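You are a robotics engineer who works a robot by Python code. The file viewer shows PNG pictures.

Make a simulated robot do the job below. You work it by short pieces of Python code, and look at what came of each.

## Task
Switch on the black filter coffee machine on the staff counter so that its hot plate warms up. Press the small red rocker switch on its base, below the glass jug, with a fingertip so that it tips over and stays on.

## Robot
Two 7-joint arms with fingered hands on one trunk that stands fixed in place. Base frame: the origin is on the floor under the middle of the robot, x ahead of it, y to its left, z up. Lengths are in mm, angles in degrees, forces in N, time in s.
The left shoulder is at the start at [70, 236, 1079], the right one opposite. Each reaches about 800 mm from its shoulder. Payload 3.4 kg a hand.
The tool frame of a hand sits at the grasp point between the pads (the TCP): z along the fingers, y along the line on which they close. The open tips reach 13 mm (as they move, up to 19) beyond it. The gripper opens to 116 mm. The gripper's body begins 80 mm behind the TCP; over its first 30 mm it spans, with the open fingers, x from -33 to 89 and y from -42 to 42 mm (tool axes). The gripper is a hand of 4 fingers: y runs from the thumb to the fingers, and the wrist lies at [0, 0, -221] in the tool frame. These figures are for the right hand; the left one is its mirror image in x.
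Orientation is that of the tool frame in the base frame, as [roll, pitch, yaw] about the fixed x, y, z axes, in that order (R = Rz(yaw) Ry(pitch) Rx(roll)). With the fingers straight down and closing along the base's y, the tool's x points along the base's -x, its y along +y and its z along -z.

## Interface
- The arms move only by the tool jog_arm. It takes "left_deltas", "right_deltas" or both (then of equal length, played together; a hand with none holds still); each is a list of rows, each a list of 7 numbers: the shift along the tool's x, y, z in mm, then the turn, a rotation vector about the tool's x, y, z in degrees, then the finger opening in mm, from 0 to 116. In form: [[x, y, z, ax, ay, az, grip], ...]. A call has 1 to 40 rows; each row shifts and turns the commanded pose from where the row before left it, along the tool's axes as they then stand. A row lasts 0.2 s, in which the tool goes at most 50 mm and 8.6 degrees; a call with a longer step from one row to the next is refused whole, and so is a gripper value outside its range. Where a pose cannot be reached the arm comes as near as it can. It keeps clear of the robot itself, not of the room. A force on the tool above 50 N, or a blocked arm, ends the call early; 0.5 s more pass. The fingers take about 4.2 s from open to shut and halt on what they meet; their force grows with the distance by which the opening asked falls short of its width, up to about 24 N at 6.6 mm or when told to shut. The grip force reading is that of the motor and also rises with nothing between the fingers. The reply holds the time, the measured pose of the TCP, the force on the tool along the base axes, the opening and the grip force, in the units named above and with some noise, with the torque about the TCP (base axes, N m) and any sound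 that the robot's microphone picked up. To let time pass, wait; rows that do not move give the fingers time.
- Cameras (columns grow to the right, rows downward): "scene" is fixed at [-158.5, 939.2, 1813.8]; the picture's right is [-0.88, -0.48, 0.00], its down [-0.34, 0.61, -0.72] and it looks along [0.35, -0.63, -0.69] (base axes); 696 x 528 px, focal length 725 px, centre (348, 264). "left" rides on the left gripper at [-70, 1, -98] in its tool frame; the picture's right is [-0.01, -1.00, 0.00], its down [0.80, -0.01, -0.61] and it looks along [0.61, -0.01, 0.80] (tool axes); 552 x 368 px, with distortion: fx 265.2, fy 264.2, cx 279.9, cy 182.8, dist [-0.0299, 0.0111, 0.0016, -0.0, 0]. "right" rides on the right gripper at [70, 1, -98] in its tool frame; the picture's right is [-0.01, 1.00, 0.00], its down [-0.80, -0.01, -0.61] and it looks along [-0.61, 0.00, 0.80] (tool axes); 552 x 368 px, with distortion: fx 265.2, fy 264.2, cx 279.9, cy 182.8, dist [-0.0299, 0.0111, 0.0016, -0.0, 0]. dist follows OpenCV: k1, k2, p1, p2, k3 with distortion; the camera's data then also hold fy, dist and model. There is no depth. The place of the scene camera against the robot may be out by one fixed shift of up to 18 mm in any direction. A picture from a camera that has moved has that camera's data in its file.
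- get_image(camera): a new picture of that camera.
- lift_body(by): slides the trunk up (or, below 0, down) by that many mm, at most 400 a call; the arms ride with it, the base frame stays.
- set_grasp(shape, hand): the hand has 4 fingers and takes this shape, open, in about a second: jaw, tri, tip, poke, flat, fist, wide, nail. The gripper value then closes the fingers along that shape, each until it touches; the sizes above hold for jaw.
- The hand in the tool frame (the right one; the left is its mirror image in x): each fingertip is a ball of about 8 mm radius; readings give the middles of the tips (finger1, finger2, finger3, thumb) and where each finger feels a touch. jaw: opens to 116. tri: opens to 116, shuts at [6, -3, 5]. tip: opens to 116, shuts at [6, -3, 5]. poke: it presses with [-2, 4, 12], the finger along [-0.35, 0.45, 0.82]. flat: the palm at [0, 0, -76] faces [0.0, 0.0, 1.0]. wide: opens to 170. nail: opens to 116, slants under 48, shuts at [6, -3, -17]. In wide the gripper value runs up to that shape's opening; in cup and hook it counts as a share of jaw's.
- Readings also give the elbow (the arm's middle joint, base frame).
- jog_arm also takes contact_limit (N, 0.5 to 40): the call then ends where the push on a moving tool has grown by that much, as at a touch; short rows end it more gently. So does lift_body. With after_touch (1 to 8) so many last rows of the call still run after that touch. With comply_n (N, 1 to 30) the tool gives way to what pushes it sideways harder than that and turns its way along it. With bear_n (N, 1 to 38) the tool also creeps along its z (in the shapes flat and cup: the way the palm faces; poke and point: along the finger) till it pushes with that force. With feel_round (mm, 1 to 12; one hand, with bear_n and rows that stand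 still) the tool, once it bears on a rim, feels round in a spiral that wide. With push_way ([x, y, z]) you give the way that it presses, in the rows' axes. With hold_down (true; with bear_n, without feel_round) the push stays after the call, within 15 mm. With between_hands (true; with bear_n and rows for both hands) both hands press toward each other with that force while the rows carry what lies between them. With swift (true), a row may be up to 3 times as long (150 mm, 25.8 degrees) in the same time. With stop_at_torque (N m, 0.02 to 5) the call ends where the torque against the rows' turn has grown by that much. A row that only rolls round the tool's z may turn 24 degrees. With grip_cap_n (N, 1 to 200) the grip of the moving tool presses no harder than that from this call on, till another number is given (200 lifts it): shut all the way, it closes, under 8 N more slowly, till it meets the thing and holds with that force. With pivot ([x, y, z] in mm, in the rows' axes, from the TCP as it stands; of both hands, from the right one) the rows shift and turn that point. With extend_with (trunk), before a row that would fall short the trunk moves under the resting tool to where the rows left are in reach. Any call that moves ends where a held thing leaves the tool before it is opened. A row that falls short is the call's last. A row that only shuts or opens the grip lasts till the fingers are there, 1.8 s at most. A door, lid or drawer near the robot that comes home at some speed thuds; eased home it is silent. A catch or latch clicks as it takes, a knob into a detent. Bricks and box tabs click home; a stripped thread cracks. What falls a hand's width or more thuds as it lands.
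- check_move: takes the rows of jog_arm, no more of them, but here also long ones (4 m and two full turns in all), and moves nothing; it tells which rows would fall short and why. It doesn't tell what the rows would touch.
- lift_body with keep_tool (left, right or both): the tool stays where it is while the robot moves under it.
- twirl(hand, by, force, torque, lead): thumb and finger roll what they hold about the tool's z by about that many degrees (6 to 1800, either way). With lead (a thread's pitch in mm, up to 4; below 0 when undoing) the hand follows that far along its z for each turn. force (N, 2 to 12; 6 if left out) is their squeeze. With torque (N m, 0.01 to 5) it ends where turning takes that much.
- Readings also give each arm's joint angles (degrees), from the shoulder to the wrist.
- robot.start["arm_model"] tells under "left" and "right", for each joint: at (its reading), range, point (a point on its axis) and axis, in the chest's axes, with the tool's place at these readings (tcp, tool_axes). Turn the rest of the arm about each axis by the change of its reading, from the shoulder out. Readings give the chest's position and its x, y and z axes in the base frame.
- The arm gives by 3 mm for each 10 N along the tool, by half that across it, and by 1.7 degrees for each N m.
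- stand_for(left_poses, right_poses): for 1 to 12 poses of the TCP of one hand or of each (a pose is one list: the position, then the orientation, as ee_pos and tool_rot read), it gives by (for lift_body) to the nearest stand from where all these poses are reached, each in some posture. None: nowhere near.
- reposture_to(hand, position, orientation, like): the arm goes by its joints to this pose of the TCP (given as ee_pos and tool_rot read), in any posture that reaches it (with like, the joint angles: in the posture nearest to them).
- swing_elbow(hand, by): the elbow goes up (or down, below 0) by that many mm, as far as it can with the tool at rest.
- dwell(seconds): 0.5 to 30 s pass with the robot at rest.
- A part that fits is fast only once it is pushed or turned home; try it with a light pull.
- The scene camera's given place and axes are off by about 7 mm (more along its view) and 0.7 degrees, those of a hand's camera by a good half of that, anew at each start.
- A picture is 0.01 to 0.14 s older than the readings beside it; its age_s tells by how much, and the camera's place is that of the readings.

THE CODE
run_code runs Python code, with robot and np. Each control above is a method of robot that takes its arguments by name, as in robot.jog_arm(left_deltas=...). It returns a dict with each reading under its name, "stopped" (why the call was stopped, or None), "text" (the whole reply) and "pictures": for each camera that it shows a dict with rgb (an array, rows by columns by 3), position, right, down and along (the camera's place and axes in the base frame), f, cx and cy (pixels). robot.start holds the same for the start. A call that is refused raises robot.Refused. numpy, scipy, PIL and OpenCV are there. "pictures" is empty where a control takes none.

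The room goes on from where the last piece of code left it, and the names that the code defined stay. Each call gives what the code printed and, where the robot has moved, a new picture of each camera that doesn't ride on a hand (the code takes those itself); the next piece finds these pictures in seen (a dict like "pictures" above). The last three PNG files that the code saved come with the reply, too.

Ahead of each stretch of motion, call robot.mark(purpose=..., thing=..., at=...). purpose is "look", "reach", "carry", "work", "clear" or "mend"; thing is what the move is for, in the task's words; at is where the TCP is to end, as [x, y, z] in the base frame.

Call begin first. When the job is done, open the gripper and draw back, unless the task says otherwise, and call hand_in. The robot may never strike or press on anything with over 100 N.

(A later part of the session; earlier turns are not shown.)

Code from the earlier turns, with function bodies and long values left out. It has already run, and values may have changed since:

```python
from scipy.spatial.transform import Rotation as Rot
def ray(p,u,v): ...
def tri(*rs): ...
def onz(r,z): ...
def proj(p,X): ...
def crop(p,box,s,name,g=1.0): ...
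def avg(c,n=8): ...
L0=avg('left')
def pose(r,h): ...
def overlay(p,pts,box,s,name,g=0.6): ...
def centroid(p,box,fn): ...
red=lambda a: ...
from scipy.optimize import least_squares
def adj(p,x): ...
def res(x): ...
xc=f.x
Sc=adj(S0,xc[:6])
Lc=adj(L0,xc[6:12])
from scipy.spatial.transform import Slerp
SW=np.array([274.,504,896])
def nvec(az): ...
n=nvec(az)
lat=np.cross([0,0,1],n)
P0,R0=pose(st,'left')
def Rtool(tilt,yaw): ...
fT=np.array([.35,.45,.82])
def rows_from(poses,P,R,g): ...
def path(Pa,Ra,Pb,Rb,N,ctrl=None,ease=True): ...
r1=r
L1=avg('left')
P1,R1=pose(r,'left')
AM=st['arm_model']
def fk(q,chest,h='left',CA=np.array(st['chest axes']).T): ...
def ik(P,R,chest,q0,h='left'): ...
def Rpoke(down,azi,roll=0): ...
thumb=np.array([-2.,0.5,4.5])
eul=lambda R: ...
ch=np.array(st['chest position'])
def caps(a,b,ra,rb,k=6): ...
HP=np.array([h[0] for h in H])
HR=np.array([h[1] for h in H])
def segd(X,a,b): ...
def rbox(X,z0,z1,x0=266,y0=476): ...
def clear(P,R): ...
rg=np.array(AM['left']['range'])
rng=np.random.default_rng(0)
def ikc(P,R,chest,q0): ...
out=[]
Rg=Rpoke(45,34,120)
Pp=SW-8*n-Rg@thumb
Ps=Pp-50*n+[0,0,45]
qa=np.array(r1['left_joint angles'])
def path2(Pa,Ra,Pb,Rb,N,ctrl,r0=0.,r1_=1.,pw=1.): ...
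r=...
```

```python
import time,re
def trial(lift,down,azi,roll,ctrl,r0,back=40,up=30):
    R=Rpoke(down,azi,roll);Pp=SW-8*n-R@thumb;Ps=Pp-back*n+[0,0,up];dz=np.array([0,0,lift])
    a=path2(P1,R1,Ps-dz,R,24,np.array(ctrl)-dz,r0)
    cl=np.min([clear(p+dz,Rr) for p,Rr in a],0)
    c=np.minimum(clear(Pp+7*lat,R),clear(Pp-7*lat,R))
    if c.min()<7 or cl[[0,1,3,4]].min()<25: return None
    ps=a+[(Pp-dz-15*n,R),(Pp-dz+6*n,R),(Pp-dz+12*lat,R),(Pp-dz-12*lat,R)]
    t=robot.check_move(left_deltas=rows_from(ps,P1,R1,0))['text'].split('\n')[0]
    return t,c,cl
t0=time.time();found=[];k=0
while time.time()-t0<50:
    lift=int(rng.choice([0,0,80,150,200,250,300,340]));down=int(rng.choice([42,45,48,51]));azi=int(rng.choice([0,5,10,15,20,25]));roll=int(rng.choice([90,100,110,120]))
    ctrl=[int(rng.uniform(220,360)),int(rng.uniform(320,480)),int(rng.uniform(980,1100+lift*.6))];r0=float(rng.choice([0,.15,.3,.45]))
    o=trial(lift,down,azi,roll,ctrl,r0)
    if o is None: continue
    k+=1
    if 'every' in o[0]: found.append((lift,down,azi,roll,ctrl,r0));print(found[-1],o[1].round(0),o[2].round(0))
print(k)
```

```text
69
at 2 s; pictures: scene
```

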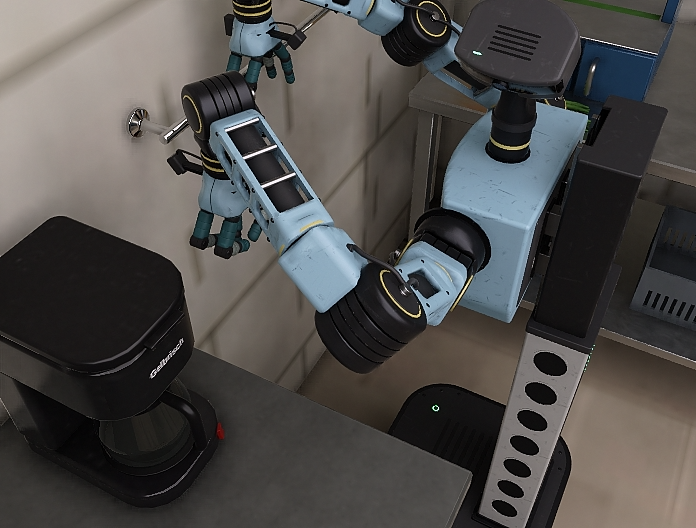

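```python
from scipy.interpolate import CubicSpline,PchipInterpolator
def kpath(keys,ts,N):
    sp=PchipInterpolator(ts,np.array(keys,float));out=[]
    for i in range(1,N+1):
        t=i/N;t=.6*t+.4*t*t*(3-2*t);k=sp(t);out.append((k[:3],Rpoke(*k[3:])))
    return out
Rg=Rpoke(45,34,120);Pp=SW-8*n-Rg@thumb;Ps=Pp-42*n+[0,0,25]
def mk(lift,d2,a2,N=30):
    return kpath([[*(P1+[0,0,lift]),90,0,0],[335,350,1090,68,a2*.7,35],[285,395,965,d2,a2,95],[*Ps,45,34,120]],[0,.38,.72,1],N)
def chk(a,lift):
    dz=np.array([0,0,lift])
    ps=[(p-dz,R) for p,R in a+[(Pp-15*n,Rg),(Pp+6*n,Rg),(Pp+12*lat,Rg),(Pp-12*lat,Rg)]]
    return robot.check_move(left_deltas=rows_from(ps,P1,R1,0))['text'].split('\n')[0]
for lift in [300]:
  for d2 in [22,30,38,45]:
    for a2 in [-25,-15,-5,5,15]:
        a=mk(lift,d2,a2);print(lift,d2,a2,np.min([clear(p,R) for p,R in a],0).round(0),chk(a,lift)[:170].replace('left hand would fall short:',''))
```

```text
300 22 -25 [29. 56. 67. 65. 56.]  row 19, 20, 21, 22, 23, 24, 25, 26, 27, 28, 29, 30, 31, 32, 33, 34 (row 19: joint 3, 7 at its end (1 is at the shoulder); short by 12.0 mm and
300 22 -15 [29. 60. 67. 65. 57.]  row 17, 18, 19, 20, 21, 22, 23, 24, 25, 26, 27, 28, 29, 30, 31, 32, 33, 34 (row 17: joint 3, 5 at its end (1 is at the shoulder); short by 8.0
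300 22 -5 [29. 60. 67. 65. 57.]  row 13, 14, 16, 17, 18, 19, 20, 21, 22, 23, 24, 25, 26, 27, 28, 29, 30, 31, 32, 33, 34 (row 13: joint 4 at its end (1 is at the shoulder); sho
300 22 5 [29. 60. 67. 65. 58.]  row 11, 12, 13, 14, 15, 16, 17, 18, 19, 20, 21, 22, 23, 24, 25, 26, 27, 28, 29, 30, 31, 32, 33, 34 (row 11: joint 4 at its end (1 is at the sh
300 22 15 [29. 60. 67. 65. 59.]  row 10, 11, 12, 13, 14, 15, 16, 17, 18, 19, 20, 21, 22, 23, 24, 25, 26, 27, 28, 29, 30, 31, 32, 33, 34 (row 10: joint 4 at its end (1 is at th
300 30 -25 [34. 59. 67. 65. 56.]  row 20, 21, 22, 23, 24, 25, 26, 27, 28, 29, 30, 31, 32, 33, 34 (row 20: joint 3, 7 at its end (1 is at the shoulder); short by 14.0 mm and 7.0
300 30 -15 [34. 60. 67. 65. 57.]  row 18, 19, 20, 21, 22, 23, 24, 25, 26, 27, 28, 29, 30, 31, 32, 33, 34 (row 18: joint 3, 5 at its end (1 is at the shoulder); short by 15.0 mm
300 30 -5 [34. 60. 67. 65. 57.]  row 12, 13, 14, 15, 17, 18, 19, 20, 21, 22, 23, 24, 25, 26, 27, 28, 29, 30, 31, 32, 33, 34 (row 12: joint 4 at its end (1 is at the shoulder);
300 30 5 [34. 60. 67. 65. 58.]  row 11, 12, 13, 14, 15, 16, 17, 18, 19, 20, 21, 22, 23, 24, 25, 26, 27, 28, 29, 30, 31, 32, 33, 34 (row 11: joint 4 at its end (1 is at the sh
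300 30 15 [34. 60. 67. 65. 59.]  row 10, 11, 12, 13, 14, 15, 16, 17, 18, 19, 20, 21, 22, 23, 24, 25, 26, 27, 28, 29, 30, 31, 32, 33, 34 (row 10: joint 4 at its end (1 is at th
300 38 -25 [37. 59. 67. 65. 53.]  row 21, 22, 23, 24, 25, 26, 27, 28, 29, 30, 31, 32, 33, 34 (row 21: joint 3, 7 at its end (1 is at the shoulder); short by 4.0 mm and 1.0 degr
300 38 -15 [37. 60. 67. 65. 57.]  row 19, 20, 21, 22, 23, 24, 25, 26, 27, 28, 29, 30, 31, 32, 33, 34 (row 19: joint 3, 5 at its end (1 is at the shoulder); short by 16.0 mm and
300 38 -5 [37. 60. 67. 65. 57.]  row 11, 17, 18, 19, 20, 21, 22, 23, 24, 25, 26, 27, 28, 29, 30, 31, 32, 33, 34 (row 11: joint 4 at its end (1 is at the shoulder); short by 12
300 38 5 [37. 60. 67. 65. 58.]  row 10, 11, 12, 13, 14, 15, 16, 17, 18, 19, 20, 21, 22, 23, 24, 25, 26, 27, 28, 29, 30, 31, 32, 33, 34 (row 10: joint 4 at its end (1 is at th
300 38 15 [37. 60. 67. 65. 60.]  row 10, 11, 12, 13, 14, 15, 16, 17, 18, 19, 20, 21, 22, 23, 24, 25, 26, 27, 28, 29, 30, 31, 32, 33, 34 (row 10: joint 4 at its end (1 is at th
300 45 -25 [37. 59. 67. 65. 50.]  row 23, 24, 25, 26, 27, 28, 29, 30, 31, 32, 33, 34 (row 23: joint 3, 7 at its end (1 is at the shoulder); short by 6.0 mm and 2.0 degrees; ano
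300 45 -15 [37. 59. 67. 65. 57.]  row 20, 21, 22, 23, 24, 25, 26, 27, 28, 29, 30, 31, 32, 33, 34 (row 20: joint 3, 5 at its end (1 is at the shoulder); short by 5.0 mm and 2.0 
300 45 -5 [37. 59. 67. 65. 57.]  row 11, 12, 18, 19, 20, 21, 22, 23, 24, 25, 26, 27, 28, 29, 30, 31, 32, 33, 34 (row 11: joint 4 at its end (1 is at the shoulder); short by 25
300 45 5 [37. 60. 67. 65. 58.]  row 10, 11, 12, 13, 14, 15, 16, 17, 18, 19, 20, 21, 22, 23, 24, 25, 26, 27, 28, 29, 30, 31, 32, 33, 34 (row 10: joint 4 at its end (1 is at th
300 45 15 [37. 60. 67. 65. 60.]  row 10, 11, 12, 13, 14, 15, 16, 17, 18, 19, 20, 21, 22, 23, 24, 25, 26, 27, 28, 29 (row 10: joint 4 at its end (1 is at the shoulder); short b
at 2 s; pictures: scene
```

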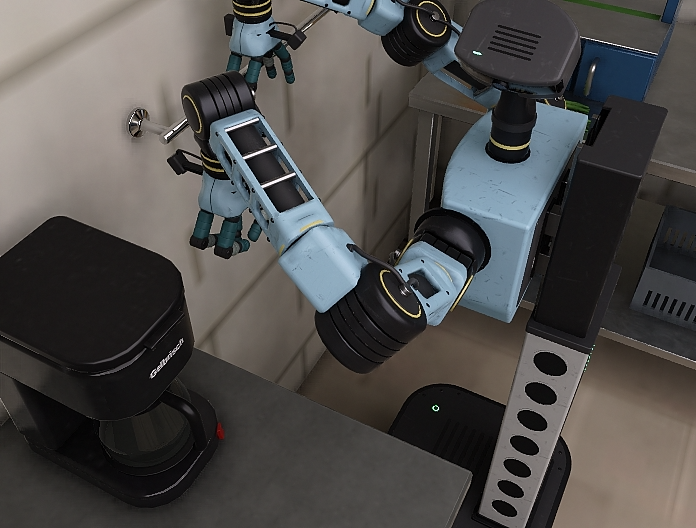

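```python
PR,RR=pose(r1,'right')
def hull(q,c):
    p,R,pts=fk(q,c);X=np.vstack([p+HP@R.T,[pts[3]+(pts[5]-pts[3])*s for s in np.linspace(0,1,5)]]);rad=np.r_[HR,70,65,55,50,50]
    return p,R,X,rad
def others(X,rad,c,rz=0):
    wall=(520-X[:,0]-rad).min()
    rh=(segd(X,PR+[0,0,rz],PR+[0,0,221+rz])-75-rad).min()
    body=(segd(X,[30,0,c[2]-200],[30,0,c[2]+300])-150-rad).min()
    return np.array([wall,rh,body])
def evalq(q0,qe,c,N=11):
    o=[hull(q0+(qe-q0)*s,c) for s in np.linspace(0,1,N)]
    P=np.array([a[0] for a in o]);cl=np.array([np.r_[clear(a[0],a[1])[[0,1,3,4]],others(a[2],a[3],c)] for a in o])
    return P,cl,o[-1][1]
sol={}
for lift in [280]:
    c=ch+[0,0,lift];qg,e=ikc(Ps,Rg,c,np.array([-48,-5,35,118,20,-35,-30.]))
    def rs(qe):
        P,cl,R=evalq(qa,qe,c)
        Lp=np.linalg.norm(np.diff(P,axis=0),axis=1).sum()+np.linalg.norm(P[-1]-Ps)
        dev=segd(P,P[0],P[-1])
        return np.r_[(Lp-450)*.3,np.maximum(65-cl,0).ravel()*2,np.maximum(dev-130,0),(qe-qg)*.25,Rot.from_matrix(R.T@Rg).as_rotvec(degrees=True)*.5]
    lb=[-60,-15,-60,60,-70,-70,-130];ub=[60,65,90,137,80,-15,80]
    f=least_squares(rs,np.clip(qg,np.array(lb)+1,np.array(ub)-1),bounds=(lb,ub),max_nfev=60);qe=f.x;sol[lift]=qe
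    P,cl,R=evalq(qa,qe,c);print(lift,qe,qg,R[:,2],np.degrees(Rot.from_matrix(R.T@Rg).magnitude()),fk(qe,c)[2][3]);print(np.c_[P,segd(P,P[0],P[-1]),cl].round(0))
```

```text
280 [-60.    34.59   3.2  137.   -44.11 -15.    80.  ] [-54.96  -4.82  34.23 125.02  22.38 -30.69 -25.4 ] [ 0.92 -0.14 -0.38] 44.59217954502226 [-109.38  392.4  1221.36]
[[ 310.  355. 1408.    0.  534.  514.  417.  227.  108.  231.  233.]
 [ 350.  321. 1346.   35.  471.  456.  365.  173.   71.  175.  254.]
 [ 375.  281. 1292.   64.  409.  398.  326.  142.   53.  134.  269.]
 [ 390.  240. 1248.   91.  355.  360.  314.  123.   56.  105.  257.]
 [ 400.  206. 1213.  114.  313.  311.  283.  107.   72.   90.  227.]
 [ 407.  181. 1186.  130.  254.  275.  248.   68.   60.   71.  210.]
 [ 414.  170. 1162.  135.  212.  265.  212.   65.   60.   64.  202.]
 [ 416.  174. 1136.  126.  189.  244.  197.   85.   76.   68.  199.]
 [ 411.  192. 1104.  101.  180.  233.  204.  115.  101.   84.  164.]
 [ 393.  221. 1068.   59.  138.  225.  221.  152.  125.  113.  143.]
 [ 358.  256. 1028.    0.  101.  206.  239.  170.  164.  163.  117.]]
at 2 s; pictures: none, as the robot has not moved
```

```python
for lift,mode in [(280,'ride'),(280,'keep'),(240,'ride')]:
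    c=ch+[0,0,lift];qg,e=ikc(Ps,Rg,c,np.array([-48,-5,35,118,20,-35,-30.]))
    q0=qa.copy()
    if mode=='keep':
        for s in np.linspace(0,lift,8): q0,e=ik(P1,R1,ch+[0,0,s],q0)
    def rs(qe):
        P,cl,R=evalq(q0,qe,c)
        Lp=np.linalg.norm(np.diff(P,axis=0),axis=1).sum()+np.linalg.norm(P[-1]-Ps)
        dev=segd(P,P[0],P[-1])
        return np.r_[(Lp-300)*.3,np.maximum(55-cl,0).ravel()*3,np.maximum(dev-150,0),(qe-qg)*.5,Rot.from_matrix(R.T@Rg).as_rotvec(degrees=True)*1.]
    lb=[-60,-15,-60,60,-15,-70,-130];ub=[60,65,90,135,80,-25,80]
    f=least_squares(rs,np.clip(qg,np.array(lb)+1,np.array(ub)-1),bounds=(lb,ub),max_nfev=60);qe=f.x;sol[lift,mode]=qe
    P,cl,R=evalq(q0,qe,c);print(lift,mode,qe,qg,R[:,2],np.degrees(Rot.from_matrix(R.T@Rg).magnitude()),fk(qe,c)[2][3]);print(np.c_[P,segd(P,P[0],P[-1]),cl].round(0))
```

```text
280 ride [-60.    49.91   0.96 135.   -15.   -25.    44.58] [-54.96  -4.82  34.23 125.02  22.38 -30.69 -25.4 ] [ 0.74 -0.19 -0.64] 36.92898648497041 [ -67.38  445.36 1245.56]
[[ 310.  355. 1408.    0.  534.  514.  417.  227.  108.  231.  233.]
 [ 347.  312. 1351.   46.  475.  462.  372.  180.   71.  173.  246.]
 [ 372.  266. 1304.   87.  420.  410.  341.  158.   51.  127.  256.]
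 [ 389.  224. 1268.  122.  369.  378.  334.  148.   48.   95.  252.]
 [ 405.  193. 1239.  150.  329.  337.  312.  117.   61.   79.  228.]
 [ 419.  176. 1211.  167.  273.  293.  259.   75.   53.   64.  217.]
 [ 431.  174. 1178.  169.  223.  268.  218.   63.   46.   61.  219.]
 [ 434.  186. 1135.  155.  184.  247.  196.   78.   58.   71.  216.]
 [ 421.  208. 1081.  123.  156.  228.  196.  104.   90.   93.  193.]
 [ 386.  234. 1022.   71.  113.  190.  210.  138.  128.  128.  163.]
 [ 326.  257.  964.    0.   63.  177.  228.  167.  177.  183.  131.]]
280 keep [-43.94  65.   -14.36 130.55 -15.   -25.    45.29] [-54.96  -4.82  34.23 125.02  22.38 -30.69 -25.4 ] [ 0.68 -0.31 -0.66] 48.63966164141684 [   5.85  480.7  1251.16]
[[ 311.  358. 1128.    0.  254.  244.  181.   53.  107.  222.  238.]
 [ 313.  293. 1106.   39.  230.  238.  205.  105.  105.  173.  209.]
 [ 315.  234. 1096.   81.  213.  247.  245.  108.  111.  129.  194.]
 [ 321.  185. 1095.  120.  203.  265.  264.  105.  122.   94.  174.]
 [ 331.  150. 1098.  150.  198.  257.  251.  107.  140.   69.  143.]
 [ 347.  130. 1099.  167.  180.  254.  240.  114.  121.   57.  133.]
 [ 366.  126. 1092.  168.  158.  259.  232.  122.  106.   58.  142.]
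 [ 381.  137. 1073.  152.  142.  253.  228.  131.  104.   65.  156.]
 [ 386.  160. 1042.  118.  128.  242.  226.  141.  119.   80.  164.]
 [ 375.  192.  999.   67.  100.  216.  225.  152.  135.  110.  152.]
 [ 344.  227.  950.    0.   53.  185.  226.  165.  157.  164.  143.]]
240 ride [-60.    60.75   4.55 135.   -15.   -25.    33.71] [-56.12  -7.6   38.26 132.95  26.2  -37.31 -28.32] [ 0.75 -0.22 -0.63] 49.15505435203217 [ -29.21  475.56 1227.7 ]
[[ 310.  355. 1368.    0.  494.  475.  381.  192.  108.  224.  233.]
 [ 347.  312. 1314.   44.  439.  428.  341.  150.   71.  171.  244.]
 [ 373.  267. 1269.   84.  386.  379.  317.  141.   50.  127.  254.]
 [ 391.  226. 1233.  119.  337.  349.  314.  140.   44.   93.  255.]
 [ 407.  195. 1204.  147.  296.  318.  298.  104.   52.   75.  234.]
 [ 422.  177. 1177.  164.  252.  274.  248.   69.   54.   62.  221.]
 [ 434.  174. 1145.  166.  200.  244.  209.   64.   43.   58.  221.]
 [ 440.  185. 1105.  153.  156.  228.  185.   74.   47.   68.  223.]
 [ 431.  208. 1054.  121.  121.  206.  180.   92.   75.   91.  219.]
 [ 402.  237.  998.   70.   95.  175.  189.  119.  112.  132.  185.]
 [ 349.  267.  941.    0.   48.  143.  205.  148.  159.  192.  153.]]
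at 2 s; pictures: none, as the robot has not moved
```

```python
def ikm(P,R,chest,q0):
    def rs(q):
        p,r,_=fk(q,chest);m=np.minimum(q-rg[:,0],rg[:,1]-q)
        return np.r_[p-P,3*Rot.from_matrix(R.T@r).as_rotvec(degrees=True),1.0*np.exp(-m/6)]
    f=least_squares(rs,q0,bounds=(rg[:,0],rg[:,1]),max_nfev=40);return f.x,np.linalg.norm(f.fun[:6]),np.minimum(f.x-rg[:,0],rg[:,1]-f.x).min()
for (down,azi,roll) in [(50,15,88),(48,10,100),(48,20,105),(45,10,115),(45,20,115)]:
    R=Rpoke(down,azi,roll);Pq=SW-8*n-R@thumb
    print(down,azi,roll,np.minimum(clear(Pq+7*lat,R),clear(Pq-7*lat,R)).round(0),(R@fT))
    for lift in [-60,0,100,140,180,220]:
        c=ch+[0,0,lift];q0=np.array([105,140,-90-lift*.2,135,-95-lift*.25,85-lift*.25,-155.])
        a=ikm(Pq,R,c,q0);b=ikm(Pq-30*n+[0,0,5],R,c,a[0])
        print('   ',lift,a[0].round(0),round(a[1],1),round(a[2]),'|',b[0].round(0),round(b[1],1),round(b[2]))
```

```text
50 15 88 [ 7.  6.  9. 12. 62.] [ 0.74  0.58 -0.35]
    -60 [ 131.  147.  -90.  142.  -99.   93. -172.] 6.7 0 | [ 146.  147.  -90.  144. -100.  110. -172.] 16.2 0
    0 [  92.  147.  -90.  141.  -97.   58. -167.] 21.0 0 | [ 106.  147.  -90.  143.  -98.   76. -166.] 38.3 0
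    100 [  57.  140. -104.  139. -147.   12. -121.] 0.0 5 | [  56.  146. -107.  143. -155.   10. -116.] 0.1 1
    140 [  71.  137. -118.  134. -149.   16. -128.] 0.0 10 | [  69.  143. -120.  139. -155.   14. -126.] 0.0 4
    180 [  85.  137. -131.  129. -151.   18. -135.] 0.0 10 | [  82.  142. -132.  133. -155.   17. -134.] 0.0 5
    220 [  97.  137. -142.  123. -153.   18. -140.] 0.0 5 | [  93.  142. -142.  127. -157.   17. -140.] 0.0 5
48 10 100 [ 8.  5. 12. 22. 65.] [ 0.86  0.42 -0.27]
    -60 [  93.  147.  -77.  144.  -92.   65. -172.] 34.5 0 | [ 114.  145.  -79.  144.  -90.   87. -172.] 43.8 0
    0 [  73.  147.  -86.  143. -100.   40. -172.] 32.1 0 | [  83.  147.  -85.  144.  -96.   55. -172.] 50.3 0
    100 [  56.  140. -105.  136. -147.    5. -138.] 0.0 7 | [  56.  146. -109.  141. -152.    3. -136.] 0.1 1
    140 [  69.  137. -118.  132. -147.    9. -146.] 0.0 10 | [  68.  143. -120.  136. -152.    7. -144.] 0.0 4
    180 [  82.  135. -130.  126. -148.   11. -152.] 0.0 12 | [  79.  141. -131.  131. -152.    9. -151.] 0.0 6
    220 [  93.  135. -141.  120. -151.   11. -155.] 0.0 6 | [  90.  140. -141.  124. -153.   10. -157.] 0.0 6
48 20 105 [10.  7. 14. 25. 67.] [ 0.81  0.53 -0.26]
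    -60 [  95.  147.  -77.  144.  -94.   67. -172.] 20.8 0 | [ 106.  146.  -76.  144.  -90.   82. -172.] 35.3 0
    0 [  87.  147.  -89.  144. -104.   53. -172.] 24.0 0 | [  90.  147.  -86.  144.  -98.   63. -172.] 44.2 0
    100 [  65.  142. -110.  141. -154.   19. -133.] 0.0 3 | [  60.  147. -111.  144. -164.   13. -125.] 4.3 0
    140 [  80.  141. -123.  136. -155.   22. -142.] 0.0 6 | [  76.  146. -125.  141. -160.   20. -140.] 0.1 1
    180 [  93.  142. -135.  131. -157.   23. -149.] 0.0 5 | [  88.  147. -136.  135. -161.   21. -148.] 0.1 0
    220 [ 103.  143. -144.  124. -159.   22. -155.] 0.1 3 | [  97.  147. -144.  128. -164.   20. -151.] 0.9 0
45 10 115 [11.  7. 20. 30. 69.] [ 0.94  0.29 -0.19]
    -60 [  68.  147.  -70.  144.  -96.   45. -172.] 59.3 0 | [  91.  141.  -70.  144.  -90.   75. -172.] 75.6 0
    0 [  49.  147.  -87.  141. -114.    9. -172.] 39.9 0 | [  54.  147.  -86.  144. -113.   19. -172.] 63.6 0
    100 [  62.  142. -110.  136. -150.    5. -154.] 0.0 5 | [  59.  147. -112.  140. -163.    2. -143.] 2.7 0
    140 [  73.  139. -122.  131. -152.    7. -159.] 0.0 8 | [  72.  145. -124.  135. -155.    5. -160.] 0.0 2
    180 [  85.  137. -133.  126. -155.    8. -163.] 0.0 9 | [  82.  143. -134.  130. -158.    7. -164.] 0.0 4
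    220 [  95.  137. -143.  119. -158.    8. -166.] 0.0 4 | [  92.  143. -143.  123. -160.    6. -168.] 0.1 4
45 20 115 [11.  8. 20. 30. 70.] [ 0.87  0.45 -0.19]
    -60 [  78.  147.  -71.  144.  -95.   55. -172.] 39.4 0 | [  92.  144.  -71.  144.  -90.   74. -172.] 56.5 0
    0 [  69.  147.  -86.  144. -108.   35. -172.] 31.9 0 | [  68.  147.  -82.  144. -102.   41. -172.] 56.6 0
    100 [  71.  144. -115.  141. -157.   18. -146.] 0.0 3 | [  63.  147. -113.  144. -164.   15. -136.] 8.6 0
    140 [  85.  144. -127.  136. -158.   21. -154.] 0.0 3 | [  77.  147. -126.  140. -164.   17. -148.] 4.2 0
    180 [  96.  145. -138.  130. -160.   21. -161.] 0.1 2 | [  88.  147. -136.  134. -164.   18. -156.] 4.9 0
    220 [ 105.  147. -146.  123. -162.   19. -165.] 0.2 0 | [  97.  147. -144.  127. -164.   16. -161.] 7.0 0
at 2 s; pictures: none, as the robot has not moved
```

```python
def bez(C,s):
    from math import comb
    m=len(C)-1;return sum(comb(m,i)*(1-s)**(m-i)*s**i*C[i] for i in range(m+1))
def plan(Pa,oa,Pb,ob,lift,dmin=256,cmin=38,N=22):
    A=np.r_[Pa,oa];B=np.r_[Pb,ob];shp=np.array([70.5,236,1078.5+lift])
    def C(x): return [A,x[:6],x[6:],B]
    def rs(x):
        ks=np.array([bez(C(x),s) for s in np.linspace(0,1,15)]);r=[]
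        for j,k in enumerate(ks[1:-1]):
            R=Rpoke(*k[3:]);w=k[:3]-221*R[:,2]
            r+=[3*max(dmin-np.linalg.norm(w-shp),0)]+list(2*np.maximum(np.array([25,30,cmin,cmin])-clear(k[:3],R)[[0,1,3,4]],0))
        d=np.diff(ks,axis=0)*[1,1,1,2,1.5,2]
        return np.r_[r,d.ravel()*.8]
    x=least_squares(rs,np.r_[A+(B-A)/3,A+(B-A)*2/3],max_nfev=30).x
    out=[]
    for i in range(1,N+1):
        t=i/N;s=.45*t+.55*t*t*(3-2*t);k=bez(C(x),s);out.append((k[:3],Rpoke(*k[3:])))
    return out
plans={}
for lift in [160,185]:
  for og in [(47,15,110),(47,10,110)]:
    Rg=Rpoke(*og);Pp=SW-8*n-Rg@thumb;Ps=Pp-30*n+[0,0,14];dz=np.array([0,0,lift])
    a=plan(P1,(90,0,0),Ps,og,lift);plans[lift,og]=a
    ps=path(P1,R1,P1-dz,R1,8,ease=False)+[(p-dz,R) for p,R in a+[(Pp-15*n,Rg),(Pp+6*n,Rg),(Pp+14*lat,Rg),(Pp-14*lat,Rg),(Pp-14*lat-15*n,Rg)]]
    print(lift,og,np.min([clear(p,R) for p,R in a],0).round(0),robot.check_move(left_deltas=rows_from(ps,P1,R1,0))['text'].split('\n')[0])
for p,R in plans[160,(47,15,110)][1::2]: print(p.round(0),R[:,2],(p-221*R[:,2]).round(0),clear(p,R).round(0))
```

```text
160 (47, 15, 110) [25. 38. 41. 50. 34.] every row is in reach
160 (47, 10, 110) [25. 37. 43. 50. 34.] every row is in reach
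185 (47, 15, 110) [25. 39. 45. 50. 36.] every row is in reach
185 (47, 10, 110) [25. 38. 47. 50. 36.] every row is in reach
[ 308.  359. 1113.] [ 0. -0. -1.] [ 307.  359. 1334.] [239. 231.  88. 169.  53.]
[ 303.  362. 1091.] [ 0. -0. -1.] [ 303.  362. 1312.] [217. 213.  85. 152.  48.]
[ 298.  367. 1063.] [-0.  0. -1.] [ 298.  367. 1284.] [189. 186.  79. 135.  43.]
[ 291.  375. 1033.] [ 0. -0. -1.] [ 291.  375. 1254.] [159. 155.  75. 121.  39.]
[ 284.  386. 1001.] [ 0.02 -0.   -1.  ] [ 279.  387. 1222.] [127. 123.  70. 112.  37.]
[276. 400. 972.] [ 0.07 -0.01 -1.  ] [ 260.  402. 1192.] [ 98.  93.  63. 107.  38.]
[268. 417. 948.] [ 0.16 -0.01 -0.99] [ 232.  420. 1166.] [72. 68. 53. 96. 35.]
[259. 436. 930.] [ 0.29 -0.   -0.96] [ 195.  437. 1142.] [53. 50. 44. 78. 37.]
[251. 455. 919.] [ 0.43  0.03 -0.9 ] [ 155.  447. 1118.] [39. 40. 41. 70. 51.]
[244. 472. 914.] [ 0.57  0.1  -0.82] [ 118.  450. 1095.] [31. 38. 44. 58. 62.]
[238. 485. 913.] [ 0.66  0.18 -0.73] [  93.  446. 1075.] [25. 40. 50. 50. 67.]
at 2 s; pictures: scene
```

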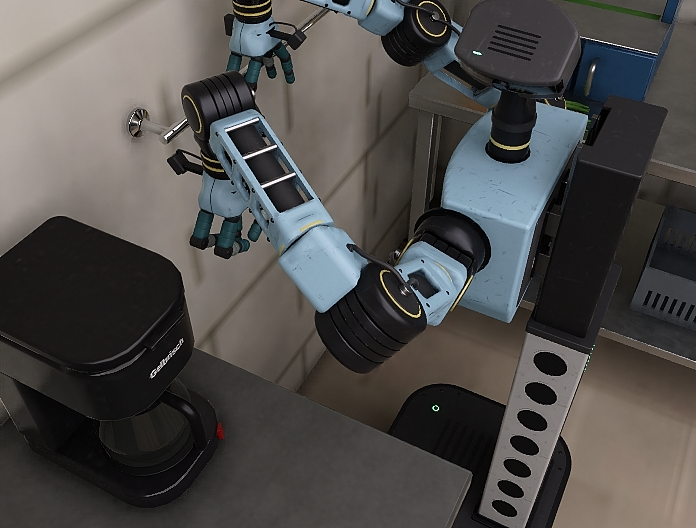

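```python
robot.mark(purpose='reach',thing='red rocker switch of the coffee machine',at=[238,485,913])
r2=robot.lift_body(by=175,keep_tool='both');print(r2['text'])
P2,R2=pose(r2,'left');lift=r2['chest position'][2]-1078.3
og=(47,15,110);Rg=Rpoke(*og);Pp=SW-8*n-Rg@thumb;Ps=Pp-30*n+[0,0,14]
a=plan(P2,(90,0,0),Ps,og,lift,N=20)
rows=rows_from(a,P2,R2,0);print(np.array([[np.linalg.norm(x[:3]),np.linalg.norm(x[3:6])] for x in rows]).T)
print(robot.check_move(left_deltas=rows_from(a+[(Pp-15*n,Rg),(Pp+6*n,Rg),(Pp+14*lat,Rg),(Pp-14*lat,Rg),(Pp-14*lat-15*n,Rg)],P2,R2,0))['text'])
# hand camera model in the tool frame
camT=dict(position=R1.T@(L1['position']-P1),**{k:R1.T@L1[k] for k in ['right','down','along']})
def camat(P,R):
    q=dict(L1);q['position']=P+R@camT['position']
    for k in ['right','down','along']: q[k]=R@camT[k]
    return adj(q,xc[6:12])
for i,(p,R) in enumerate(a): print(i+1,p.round(0),clear(p,R).round(0),proj(camat(p,R),SW).round(0))
```

```text
time_s: 4.8
left_ee_pos: [311.3, 355.9, 1127.0]
left_tool_rot: [-179.9, 0.0, 180.0]
left_wrist_force: [-0.3, 0.6, 0.6]
left_torque: [0.0, 0.0, 0.04]
left_opening: 0.1
left_grasp_force: 0.1
left_shape: poke
left_fingertips: [[-19.7, 12.9, -20.6], [18.6, 11.6, -20.8], [19.1, -13.5, -21.1], [-0.5, -0.7, 6.4]]
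left_joint angles: [39.7, 108.4, -24.7, 132.9, -68.5, 92.1, -56.7]
left_elbow: [42.9, 496.6, 1327.7]
right_ee_pos: [472.4, 47.9, 1158.1]
right_tool_rot: [-179.9, -0.1, -180.0]
right_wrist_force: [-0.1, 0.4, -0.2]
right_torque: [0.0, -0.01, -0.01]
right_opening: 115.7
right_grasp_force: 0.1
right_shape: jaw
right_fingertips: [[19.2, 66.6, 5.1], [-18.1, 65.8, 4.7], [-19.6, -65.8, 4.8], [19.0, -66.4, 5.3]]
right_joint angles: [118.9, 1.4, -105.6, 70.0, -58.0, 87.4, 153.8]
right_elbow: [314.8, -213.4, 1382.1]
trunk travel left (down, up): [-761.0, 179.0]
chest position: [2.8, 1.9, 1253.2]
chest axes: [[1.0, 0.0, -0.0021], [0.0, 1.0, -0.0016], [0.0021, 0.0016, 1.0]]
[[ 7.15  9.27 11.23 13.   14.53 15.79 16.74 17.37 17.68 17.68 17.41 16.93 16.3  15.56 14.74 13.82 12.77 11.5   9.93  7.99]
 [ 3.92  5.    5.93  6.69  7.28  7.67  7.85  7.82  7.61  7.23  6.77  6.28  5.86  5.6   5.5   5.52  5.52  5.38  4.97  4.21]]
every row is in reach
left fingertips at the last pose, as now bent (base frame): [[254.0, 457.0, 920.0], [254.0, 495.0, 928.0], [235.0, 498.0, 912.0], [262.0, 482.0, 896.0]]
1 [ 310.  357. 1120.] [246. 238.  88. 176.  55.] [165. 106.]
2 [ 308.  358. 1111.] [237. 230.  89. 168.  53.] [169. 117.]
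3 [ 306.  360. 1100.] [226. 221.  87. 159.  50.] [175. 130.]
4 [ 304.  363. 1088.] [214. 210.  83. 150.  46.] [182. 143.]
5 [ 301.  366. 1074.] [200. 195.  80. 141.  44.] [191. 157.]
6 [ 298.  369. 1059.] [185. 180.  77. 133.  42.] [201. 170.]
7 [ 295.  373. 1043.] [169. 164.  75. 126.  40.] [212. 183.]
8 [ 291.  378. 1026.] [152. 147.  73. 120.  39.] [224. 195.]
9 [ 287.  384. 1010.] [136. 131.  71. 116.  37.] [237. 206.]
10 [283. 391. 994.] [120. 114.  69. 112.  38.] [249. 215.]
11 [279. 399. 979.] [105.  99.  67. 109.  38.] [260. 223.]
12 [274. 407. 966.] [ 91.  85.  61. 105.  36.] [270. 228.]
13 [269. 417. 953.] [78. 72. 56. 98. 36.] [276. 231.]
14 [264. 427. 943.] [66. 61. 51. 87. 36.] [280. 230.]
15 [259. 438. 934.] [56. 52. 46. 79. 39.] [280. 226.]
16 [254. 449. 927.] [47. 46. 44. 73. 46.] [278. 218.]
17 [250. 459. 922.] [40. 41. 43. 69. 53.] [274. 207.]
18 [245. 469. 918.] [34. 39. 44. 61. 59.] [269. 194.]
19 [242. 478. 915.] [30. 39. 47. 54. 64.] [264. 181.]
20 [238. 485. 913.] [25. 40. 50. 50. 67.] [261. 169.]
at 5 s; pictures: scene
```

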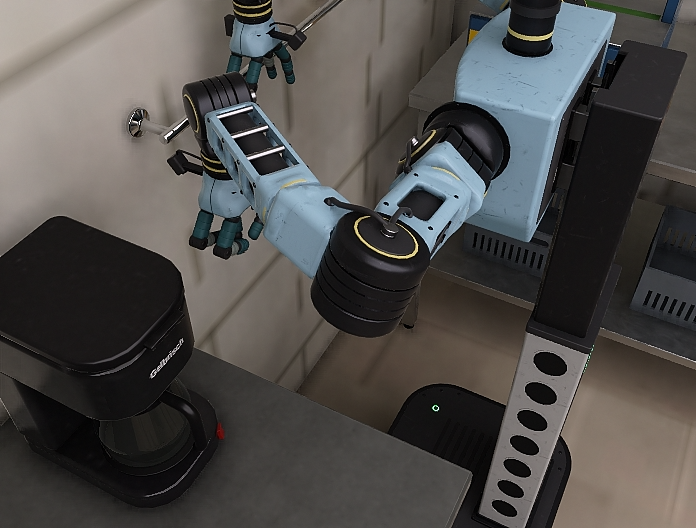

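```python
L2=avg('left',10)
robot.mark(purpose='reach',thing='red rocker switch of the coffee machine',at=[float(v) for v in a[16][0]])
r3=robot.jog_arm(left_deltas=rows[:17]);print(r3['stopped']);print(r3['text'])
Pc,Rc=a[16]
L3=avg('left',10);S3=avg('scene')
overlay(adj(L3,xc[6:12]),[SW],(0,0,552,368),2,'a.png')
crop(L3,(215,150,335,270),8,'b.png',0.6)
crop(S3,(150,330,330,490),6,'c.png',0.6)
```

```text
None
time_s: 8.8
left_ee_pos: [251.3, 460.9, 921.5]
left_tool_rot: [151.1, -5.5, 87.1]
left_wrist_force: [0.7, 0.3, -0.6]
left_torque: [0.0, -0.01, 0.01]
left_opening: 0.1
left_grasp_force: 0.1
left_shape: poke
left_fingertips: [[-19.7, 12.9, -20.6], [19.2, 12.6, -21.5], [19.1, -13.5, -21.1], [-0.5, -0.7, 6.4]]
left_joint angles: [51.8, 131.1, -104.7, 138.3, -142.0, 17.2, -142.5]
left_elbow: [-58.7, 460.2, 1344.8]
right_ee_pos: [473.0, 47.3, 1157.1]
right_tool_rot: [-179.8, -0.2, 180.0]
right_wrist_force: [-0.4, -0.2, -0.1]
right_torque: [0.02, -0.02, 0.0]
right_opening: 115.7
right_grasp_force: 0.1
right_shape: jaw
right_fingertips: [[19.2, 66.6, 5.1], [-18.1, 65.8, 4.7], [-19.6, -65.8, 4.8], [19.0, -66.4, 5.3]]
right_joint angles: [118.8, 1.3, -105.6, 69.7, -58.0, 87.5, 153.6]
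right_elbow: [314.8, -213.4, 1382.1]
left joints allow a turn about the tool's z of: [50.0, -350.0]
trunk travel left (down, up): [-761.0, 179.0]
chest position: [2.5, 1.9, 1253.2]
chest axes: [[1.0, 0.0, -0.0019], [0.0, 1.0, -0.0016], [0.0019, 0.0016, 1.0]]
at 9 s; pictures: scene, a.png, b.png, c.png
```

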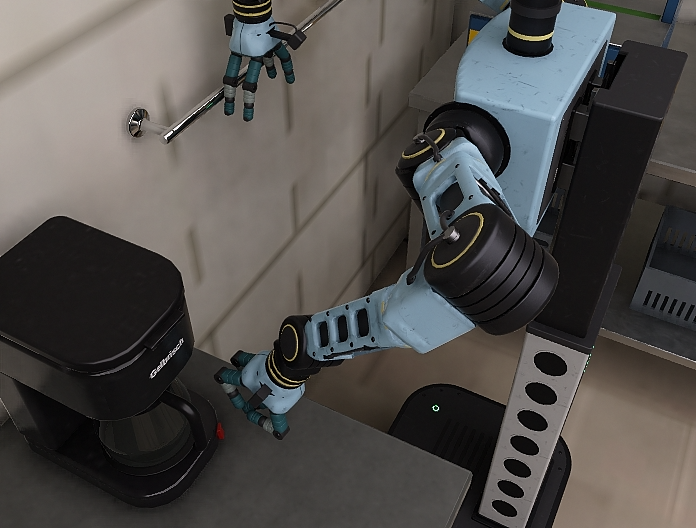

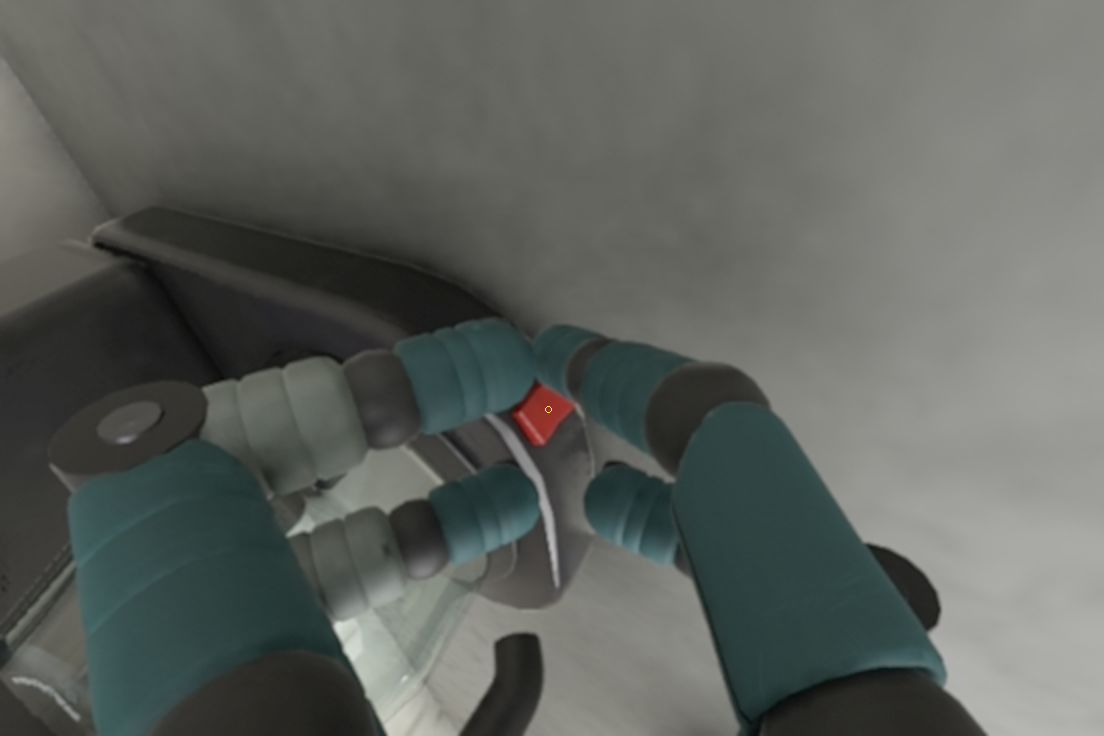

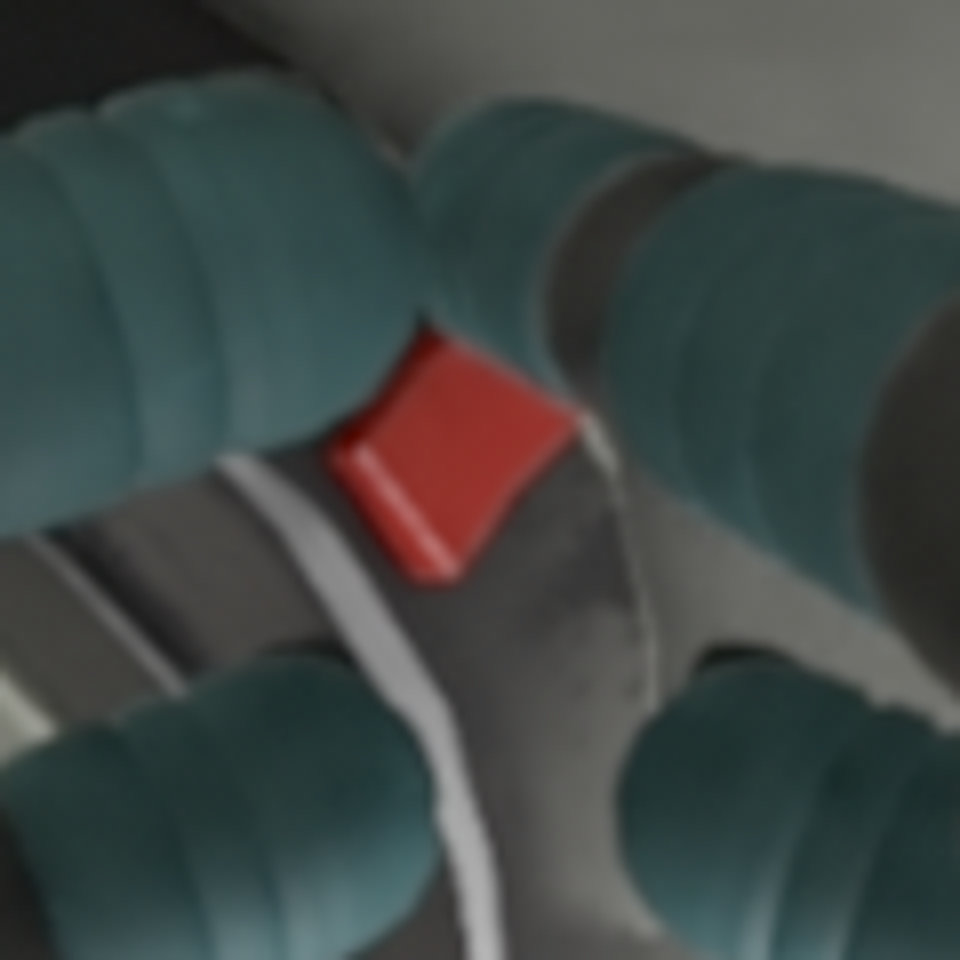

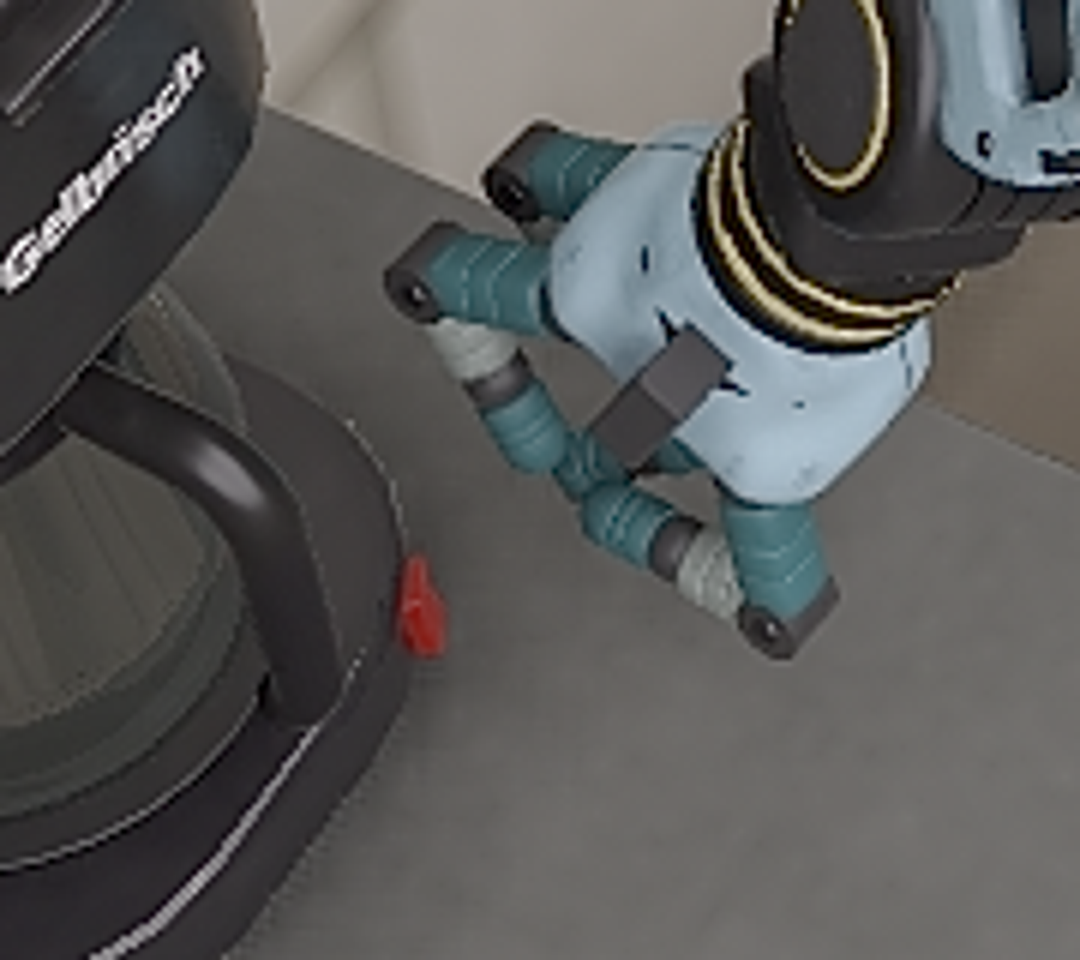

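```python
L3=avg('left',25)
Lc3=adj(L3,xc[6:12]);Lc2=adj(L2,xc[6:12]);Lc1=adj(L1,xc[6:12])
A,e=tri(ray(Lc3,271.4,222.3),ray(Lc,156.3,103.1));print('A',A,e)
D,e=tri(ray(Lc3,259.3,205.4),ray(Lc,163.9,97.9));print('D',D,e)
D2=onz(ray(Lc3,259.3,205.4),A[2]);print(D2,np.linalg.norm(A-D2),np.degrees(np.arctan2(*(A-D2)[[1,0]]))-90)
def onplane(r,p,nn):
    o,d=r;return o+d*((p-o)@nn)/(d@nn)
for nm,uv in dict(Aback=(266.4,221.8),B=(278.9,211.4),C=(287.4,202)).items():
    X=onplane(ray(Lc3,*uv),A,lat);print(nm,X,'in',(X-A)@n)
print('handle end',tri(ray(Lc3,259,318),ray(Lc,97,123)))
overlay(Lc3,[A-[0,0,k] for k in range(0,31,5)],(245,182,305,232),18,'a.png')
crop(L2,(148,82,180,112),30,'b.png',0.6)
crop(avg('scene',20),(205,415,235,445),30,'c.png',0.6)
```

```text
A [270.56 509.64 906.31] [0.05482957357805858, 0.0548295735779956]
D [277.67 497.86 906.53] [0.6793757618709075, 0.6793757618709578]
[277.92 497.24 906.31] 14.42260248348738 30.662141546881543
Aback [275.36 512.64 905.29] in 5.65847557631067
B [270.91 509.86 895.73] in 0.41293856693466746
C [269.38 508.9  886.25] in -1.3979374106668272
handle end (array([263.05, 563.66, 946.07]), [0.8099158641240871, 0.8099158641242035])
at 9 s; pictures: a.png, b.png, c.png
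```

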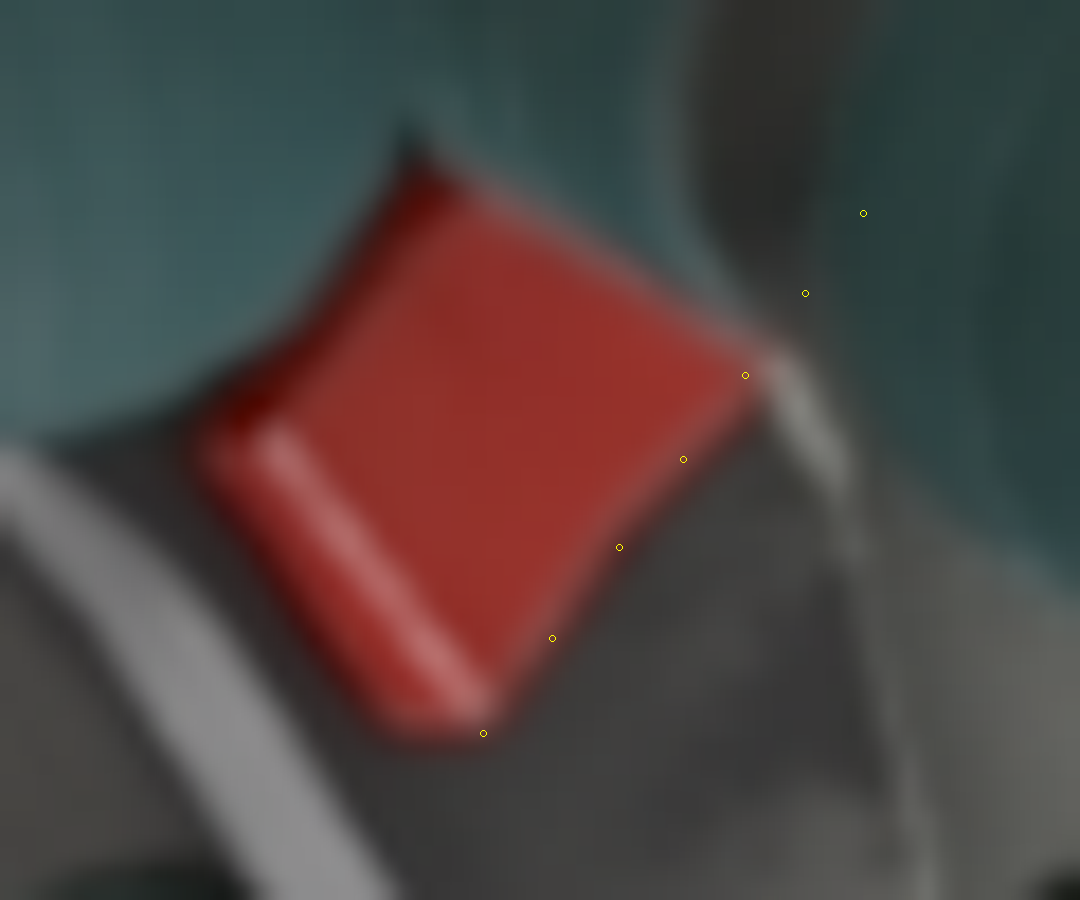

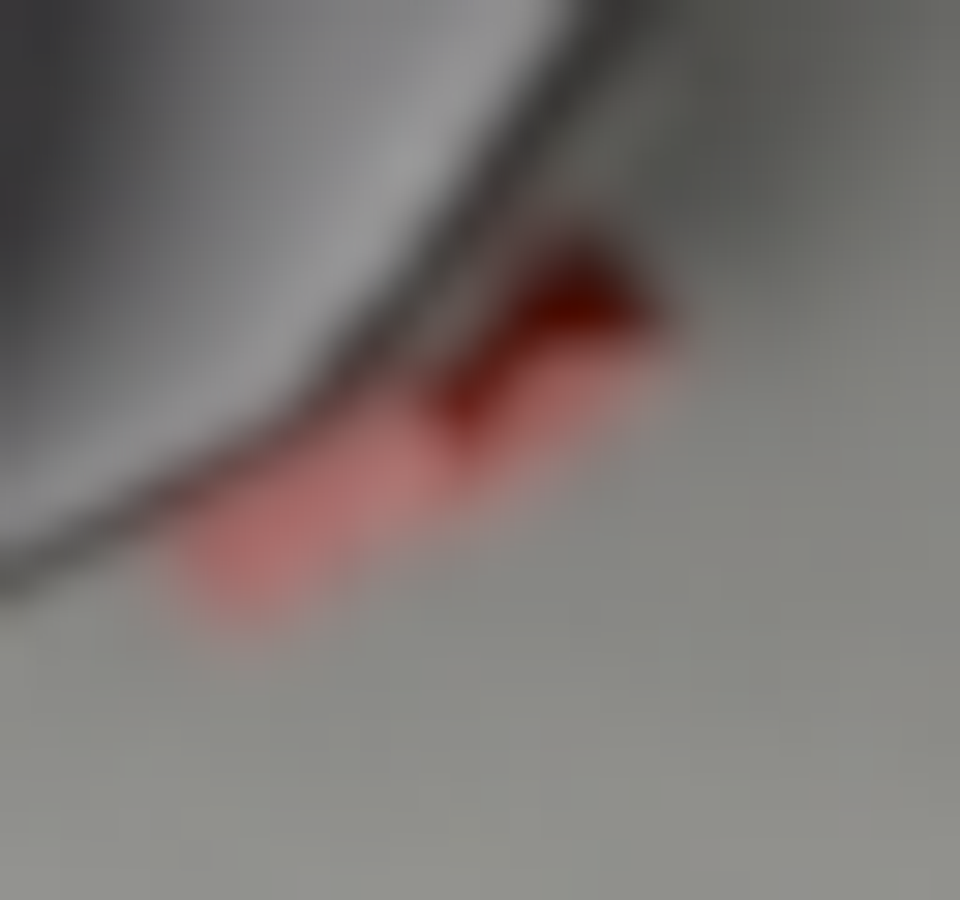

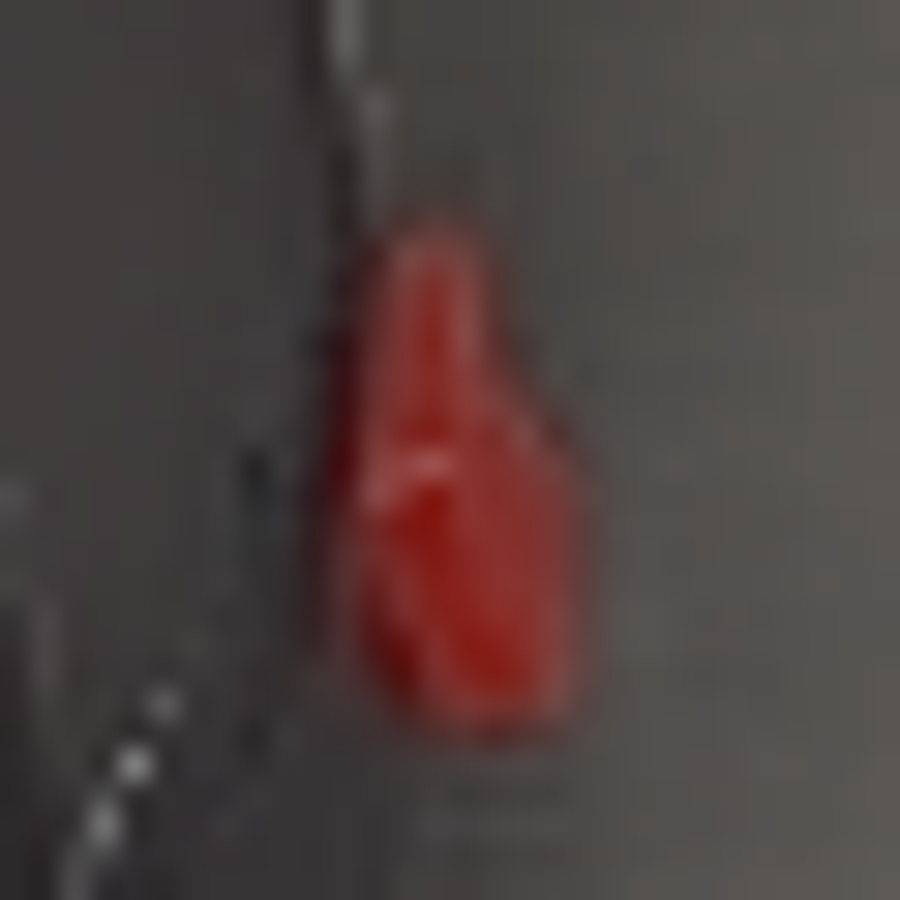

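```python
P3,R3=pose(r3,'left')
for k in [5,7,9]: print(k,onplane(ray(Lc3,289.5,204.5),A+k*n,n))
print('rear bottom corner',[onz(ray(Lc3,77,103),z) for z in (874,878,882)])
for z in (874,878,882):
    print(z,'L3',[onz(ray(Lc3,*uv),z) for uv in [(140,116),(205,130.5),(228,141),(248,156)]],'L0',[onz(ray(Lc,*uv),z) for uv in [(174.5,2),(180.5,38),(181,60),(176,77)]])
tipsT=np.array(r3['left_fingertips'])
def circ(c,r,p):
    d=c-p['position'];d/=np.linalg.norm(d);u=np.cross(d,[0,0,1]);u/=np.linalg.norm(u);v=np.cross(d,u)
    return [c+r*(np.cos(t)*u+np.sin(t)*v) for t in np.linspace(0,6.28,24)]
Rcam=np.array([L3[k] for k in ['right','down','along']]).T@np.linalg.inv(np.array([camT[k] for k in ['right','down','along']]).T)
print(camT['position'],R3.T@(L3['position']-P3),R0.T@(L0['position']-P0),R2.T@(L2['position']-P2),Rc.T@(L3['position']-Pc))
overlay(Lc3,sum([circ(P3+R3@t,8,Lc3) for t in tipsT],[]),(190,140,360,300),6,'a.png')
overlay(adj(S3,xc[:6]),sum([circ(P3+R3@t,8,Sc)[::2] for t in tipsT],[])+sum([circ(P3+R3@np.array(t),13,Sc) for t in [[19,-54,-45],[19,54,-45],[-19,54,-45]]],[])+[A,D,A-[0,0,20]],(200,340,310,450),9,'b.png')
overlay(Lc3,sum([circ(P3+R3@np.array(t),rr,Lc3) for t,rr in [([-10,-10,-14],10),([-20,-26,-42],13)]],[]),(0,0,552,368),2,'c.png')
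```

```text
5 [271.41 517.72 880.29]
7 [272.47 519.8  878.51]
9 [273.53 521.89 876.74]
rear bottom corner [array([526.42, 477.18, 874.  ]), array([515.92, 474.03, 878.  ]), array([505.42, 470.89, 882.  ])]
874 L3 [array([420.65, 475.03, 874.  ]), array([343.82, 474.38, 874.  ]), array([322.96, 478.96, 874.  ]), array([306.86, 488.1 , 874.  ])] L0 [array([373.34, 474.7 , 874.  ]), array([337.71, 475.51, 874.  ]), array([313.34, 479.98, 874.  ]), array([292.93, 490.62, 874.  ])]
878 L3 [array([413.57, 471.95, 878.  ]), array([339.22, 471.32, 878.  ]), array([319.03, 475.75, 878.  ]), array([303.45, 484.6 , 878.  ])] L0 [array([373.52, 473.37, 878.  ]), array([338.3 , 474.17, 878.  ]), array([314.21, 478.59, 878.  ]), array([294.03, 489.11, 878.  ])]
882 L3 [array([406.49, 468.88, 882.  ]), array([334.62, 468.27, 882.  ]), array([315.11, 472.55, 882.  ]), array([300.05, 481.1 , 882.  ])] L0 [array([373.7 , 472.04, 882.  ]), array([338.89, 472.84, 882.  ]), array([315.07, 477.2 , 882.  ]), array([295.14, 487.6 , 882.  ])]
[-71.     1.13 -97.6 ] [-69.37   0.   -98.4 ] [-69.    0.2 -96.8] [-70.3    1.83 -97.1 ] [-67.58   1.25 -97.47]
at 9 s; pictures: a.png, b.png, c.png
```

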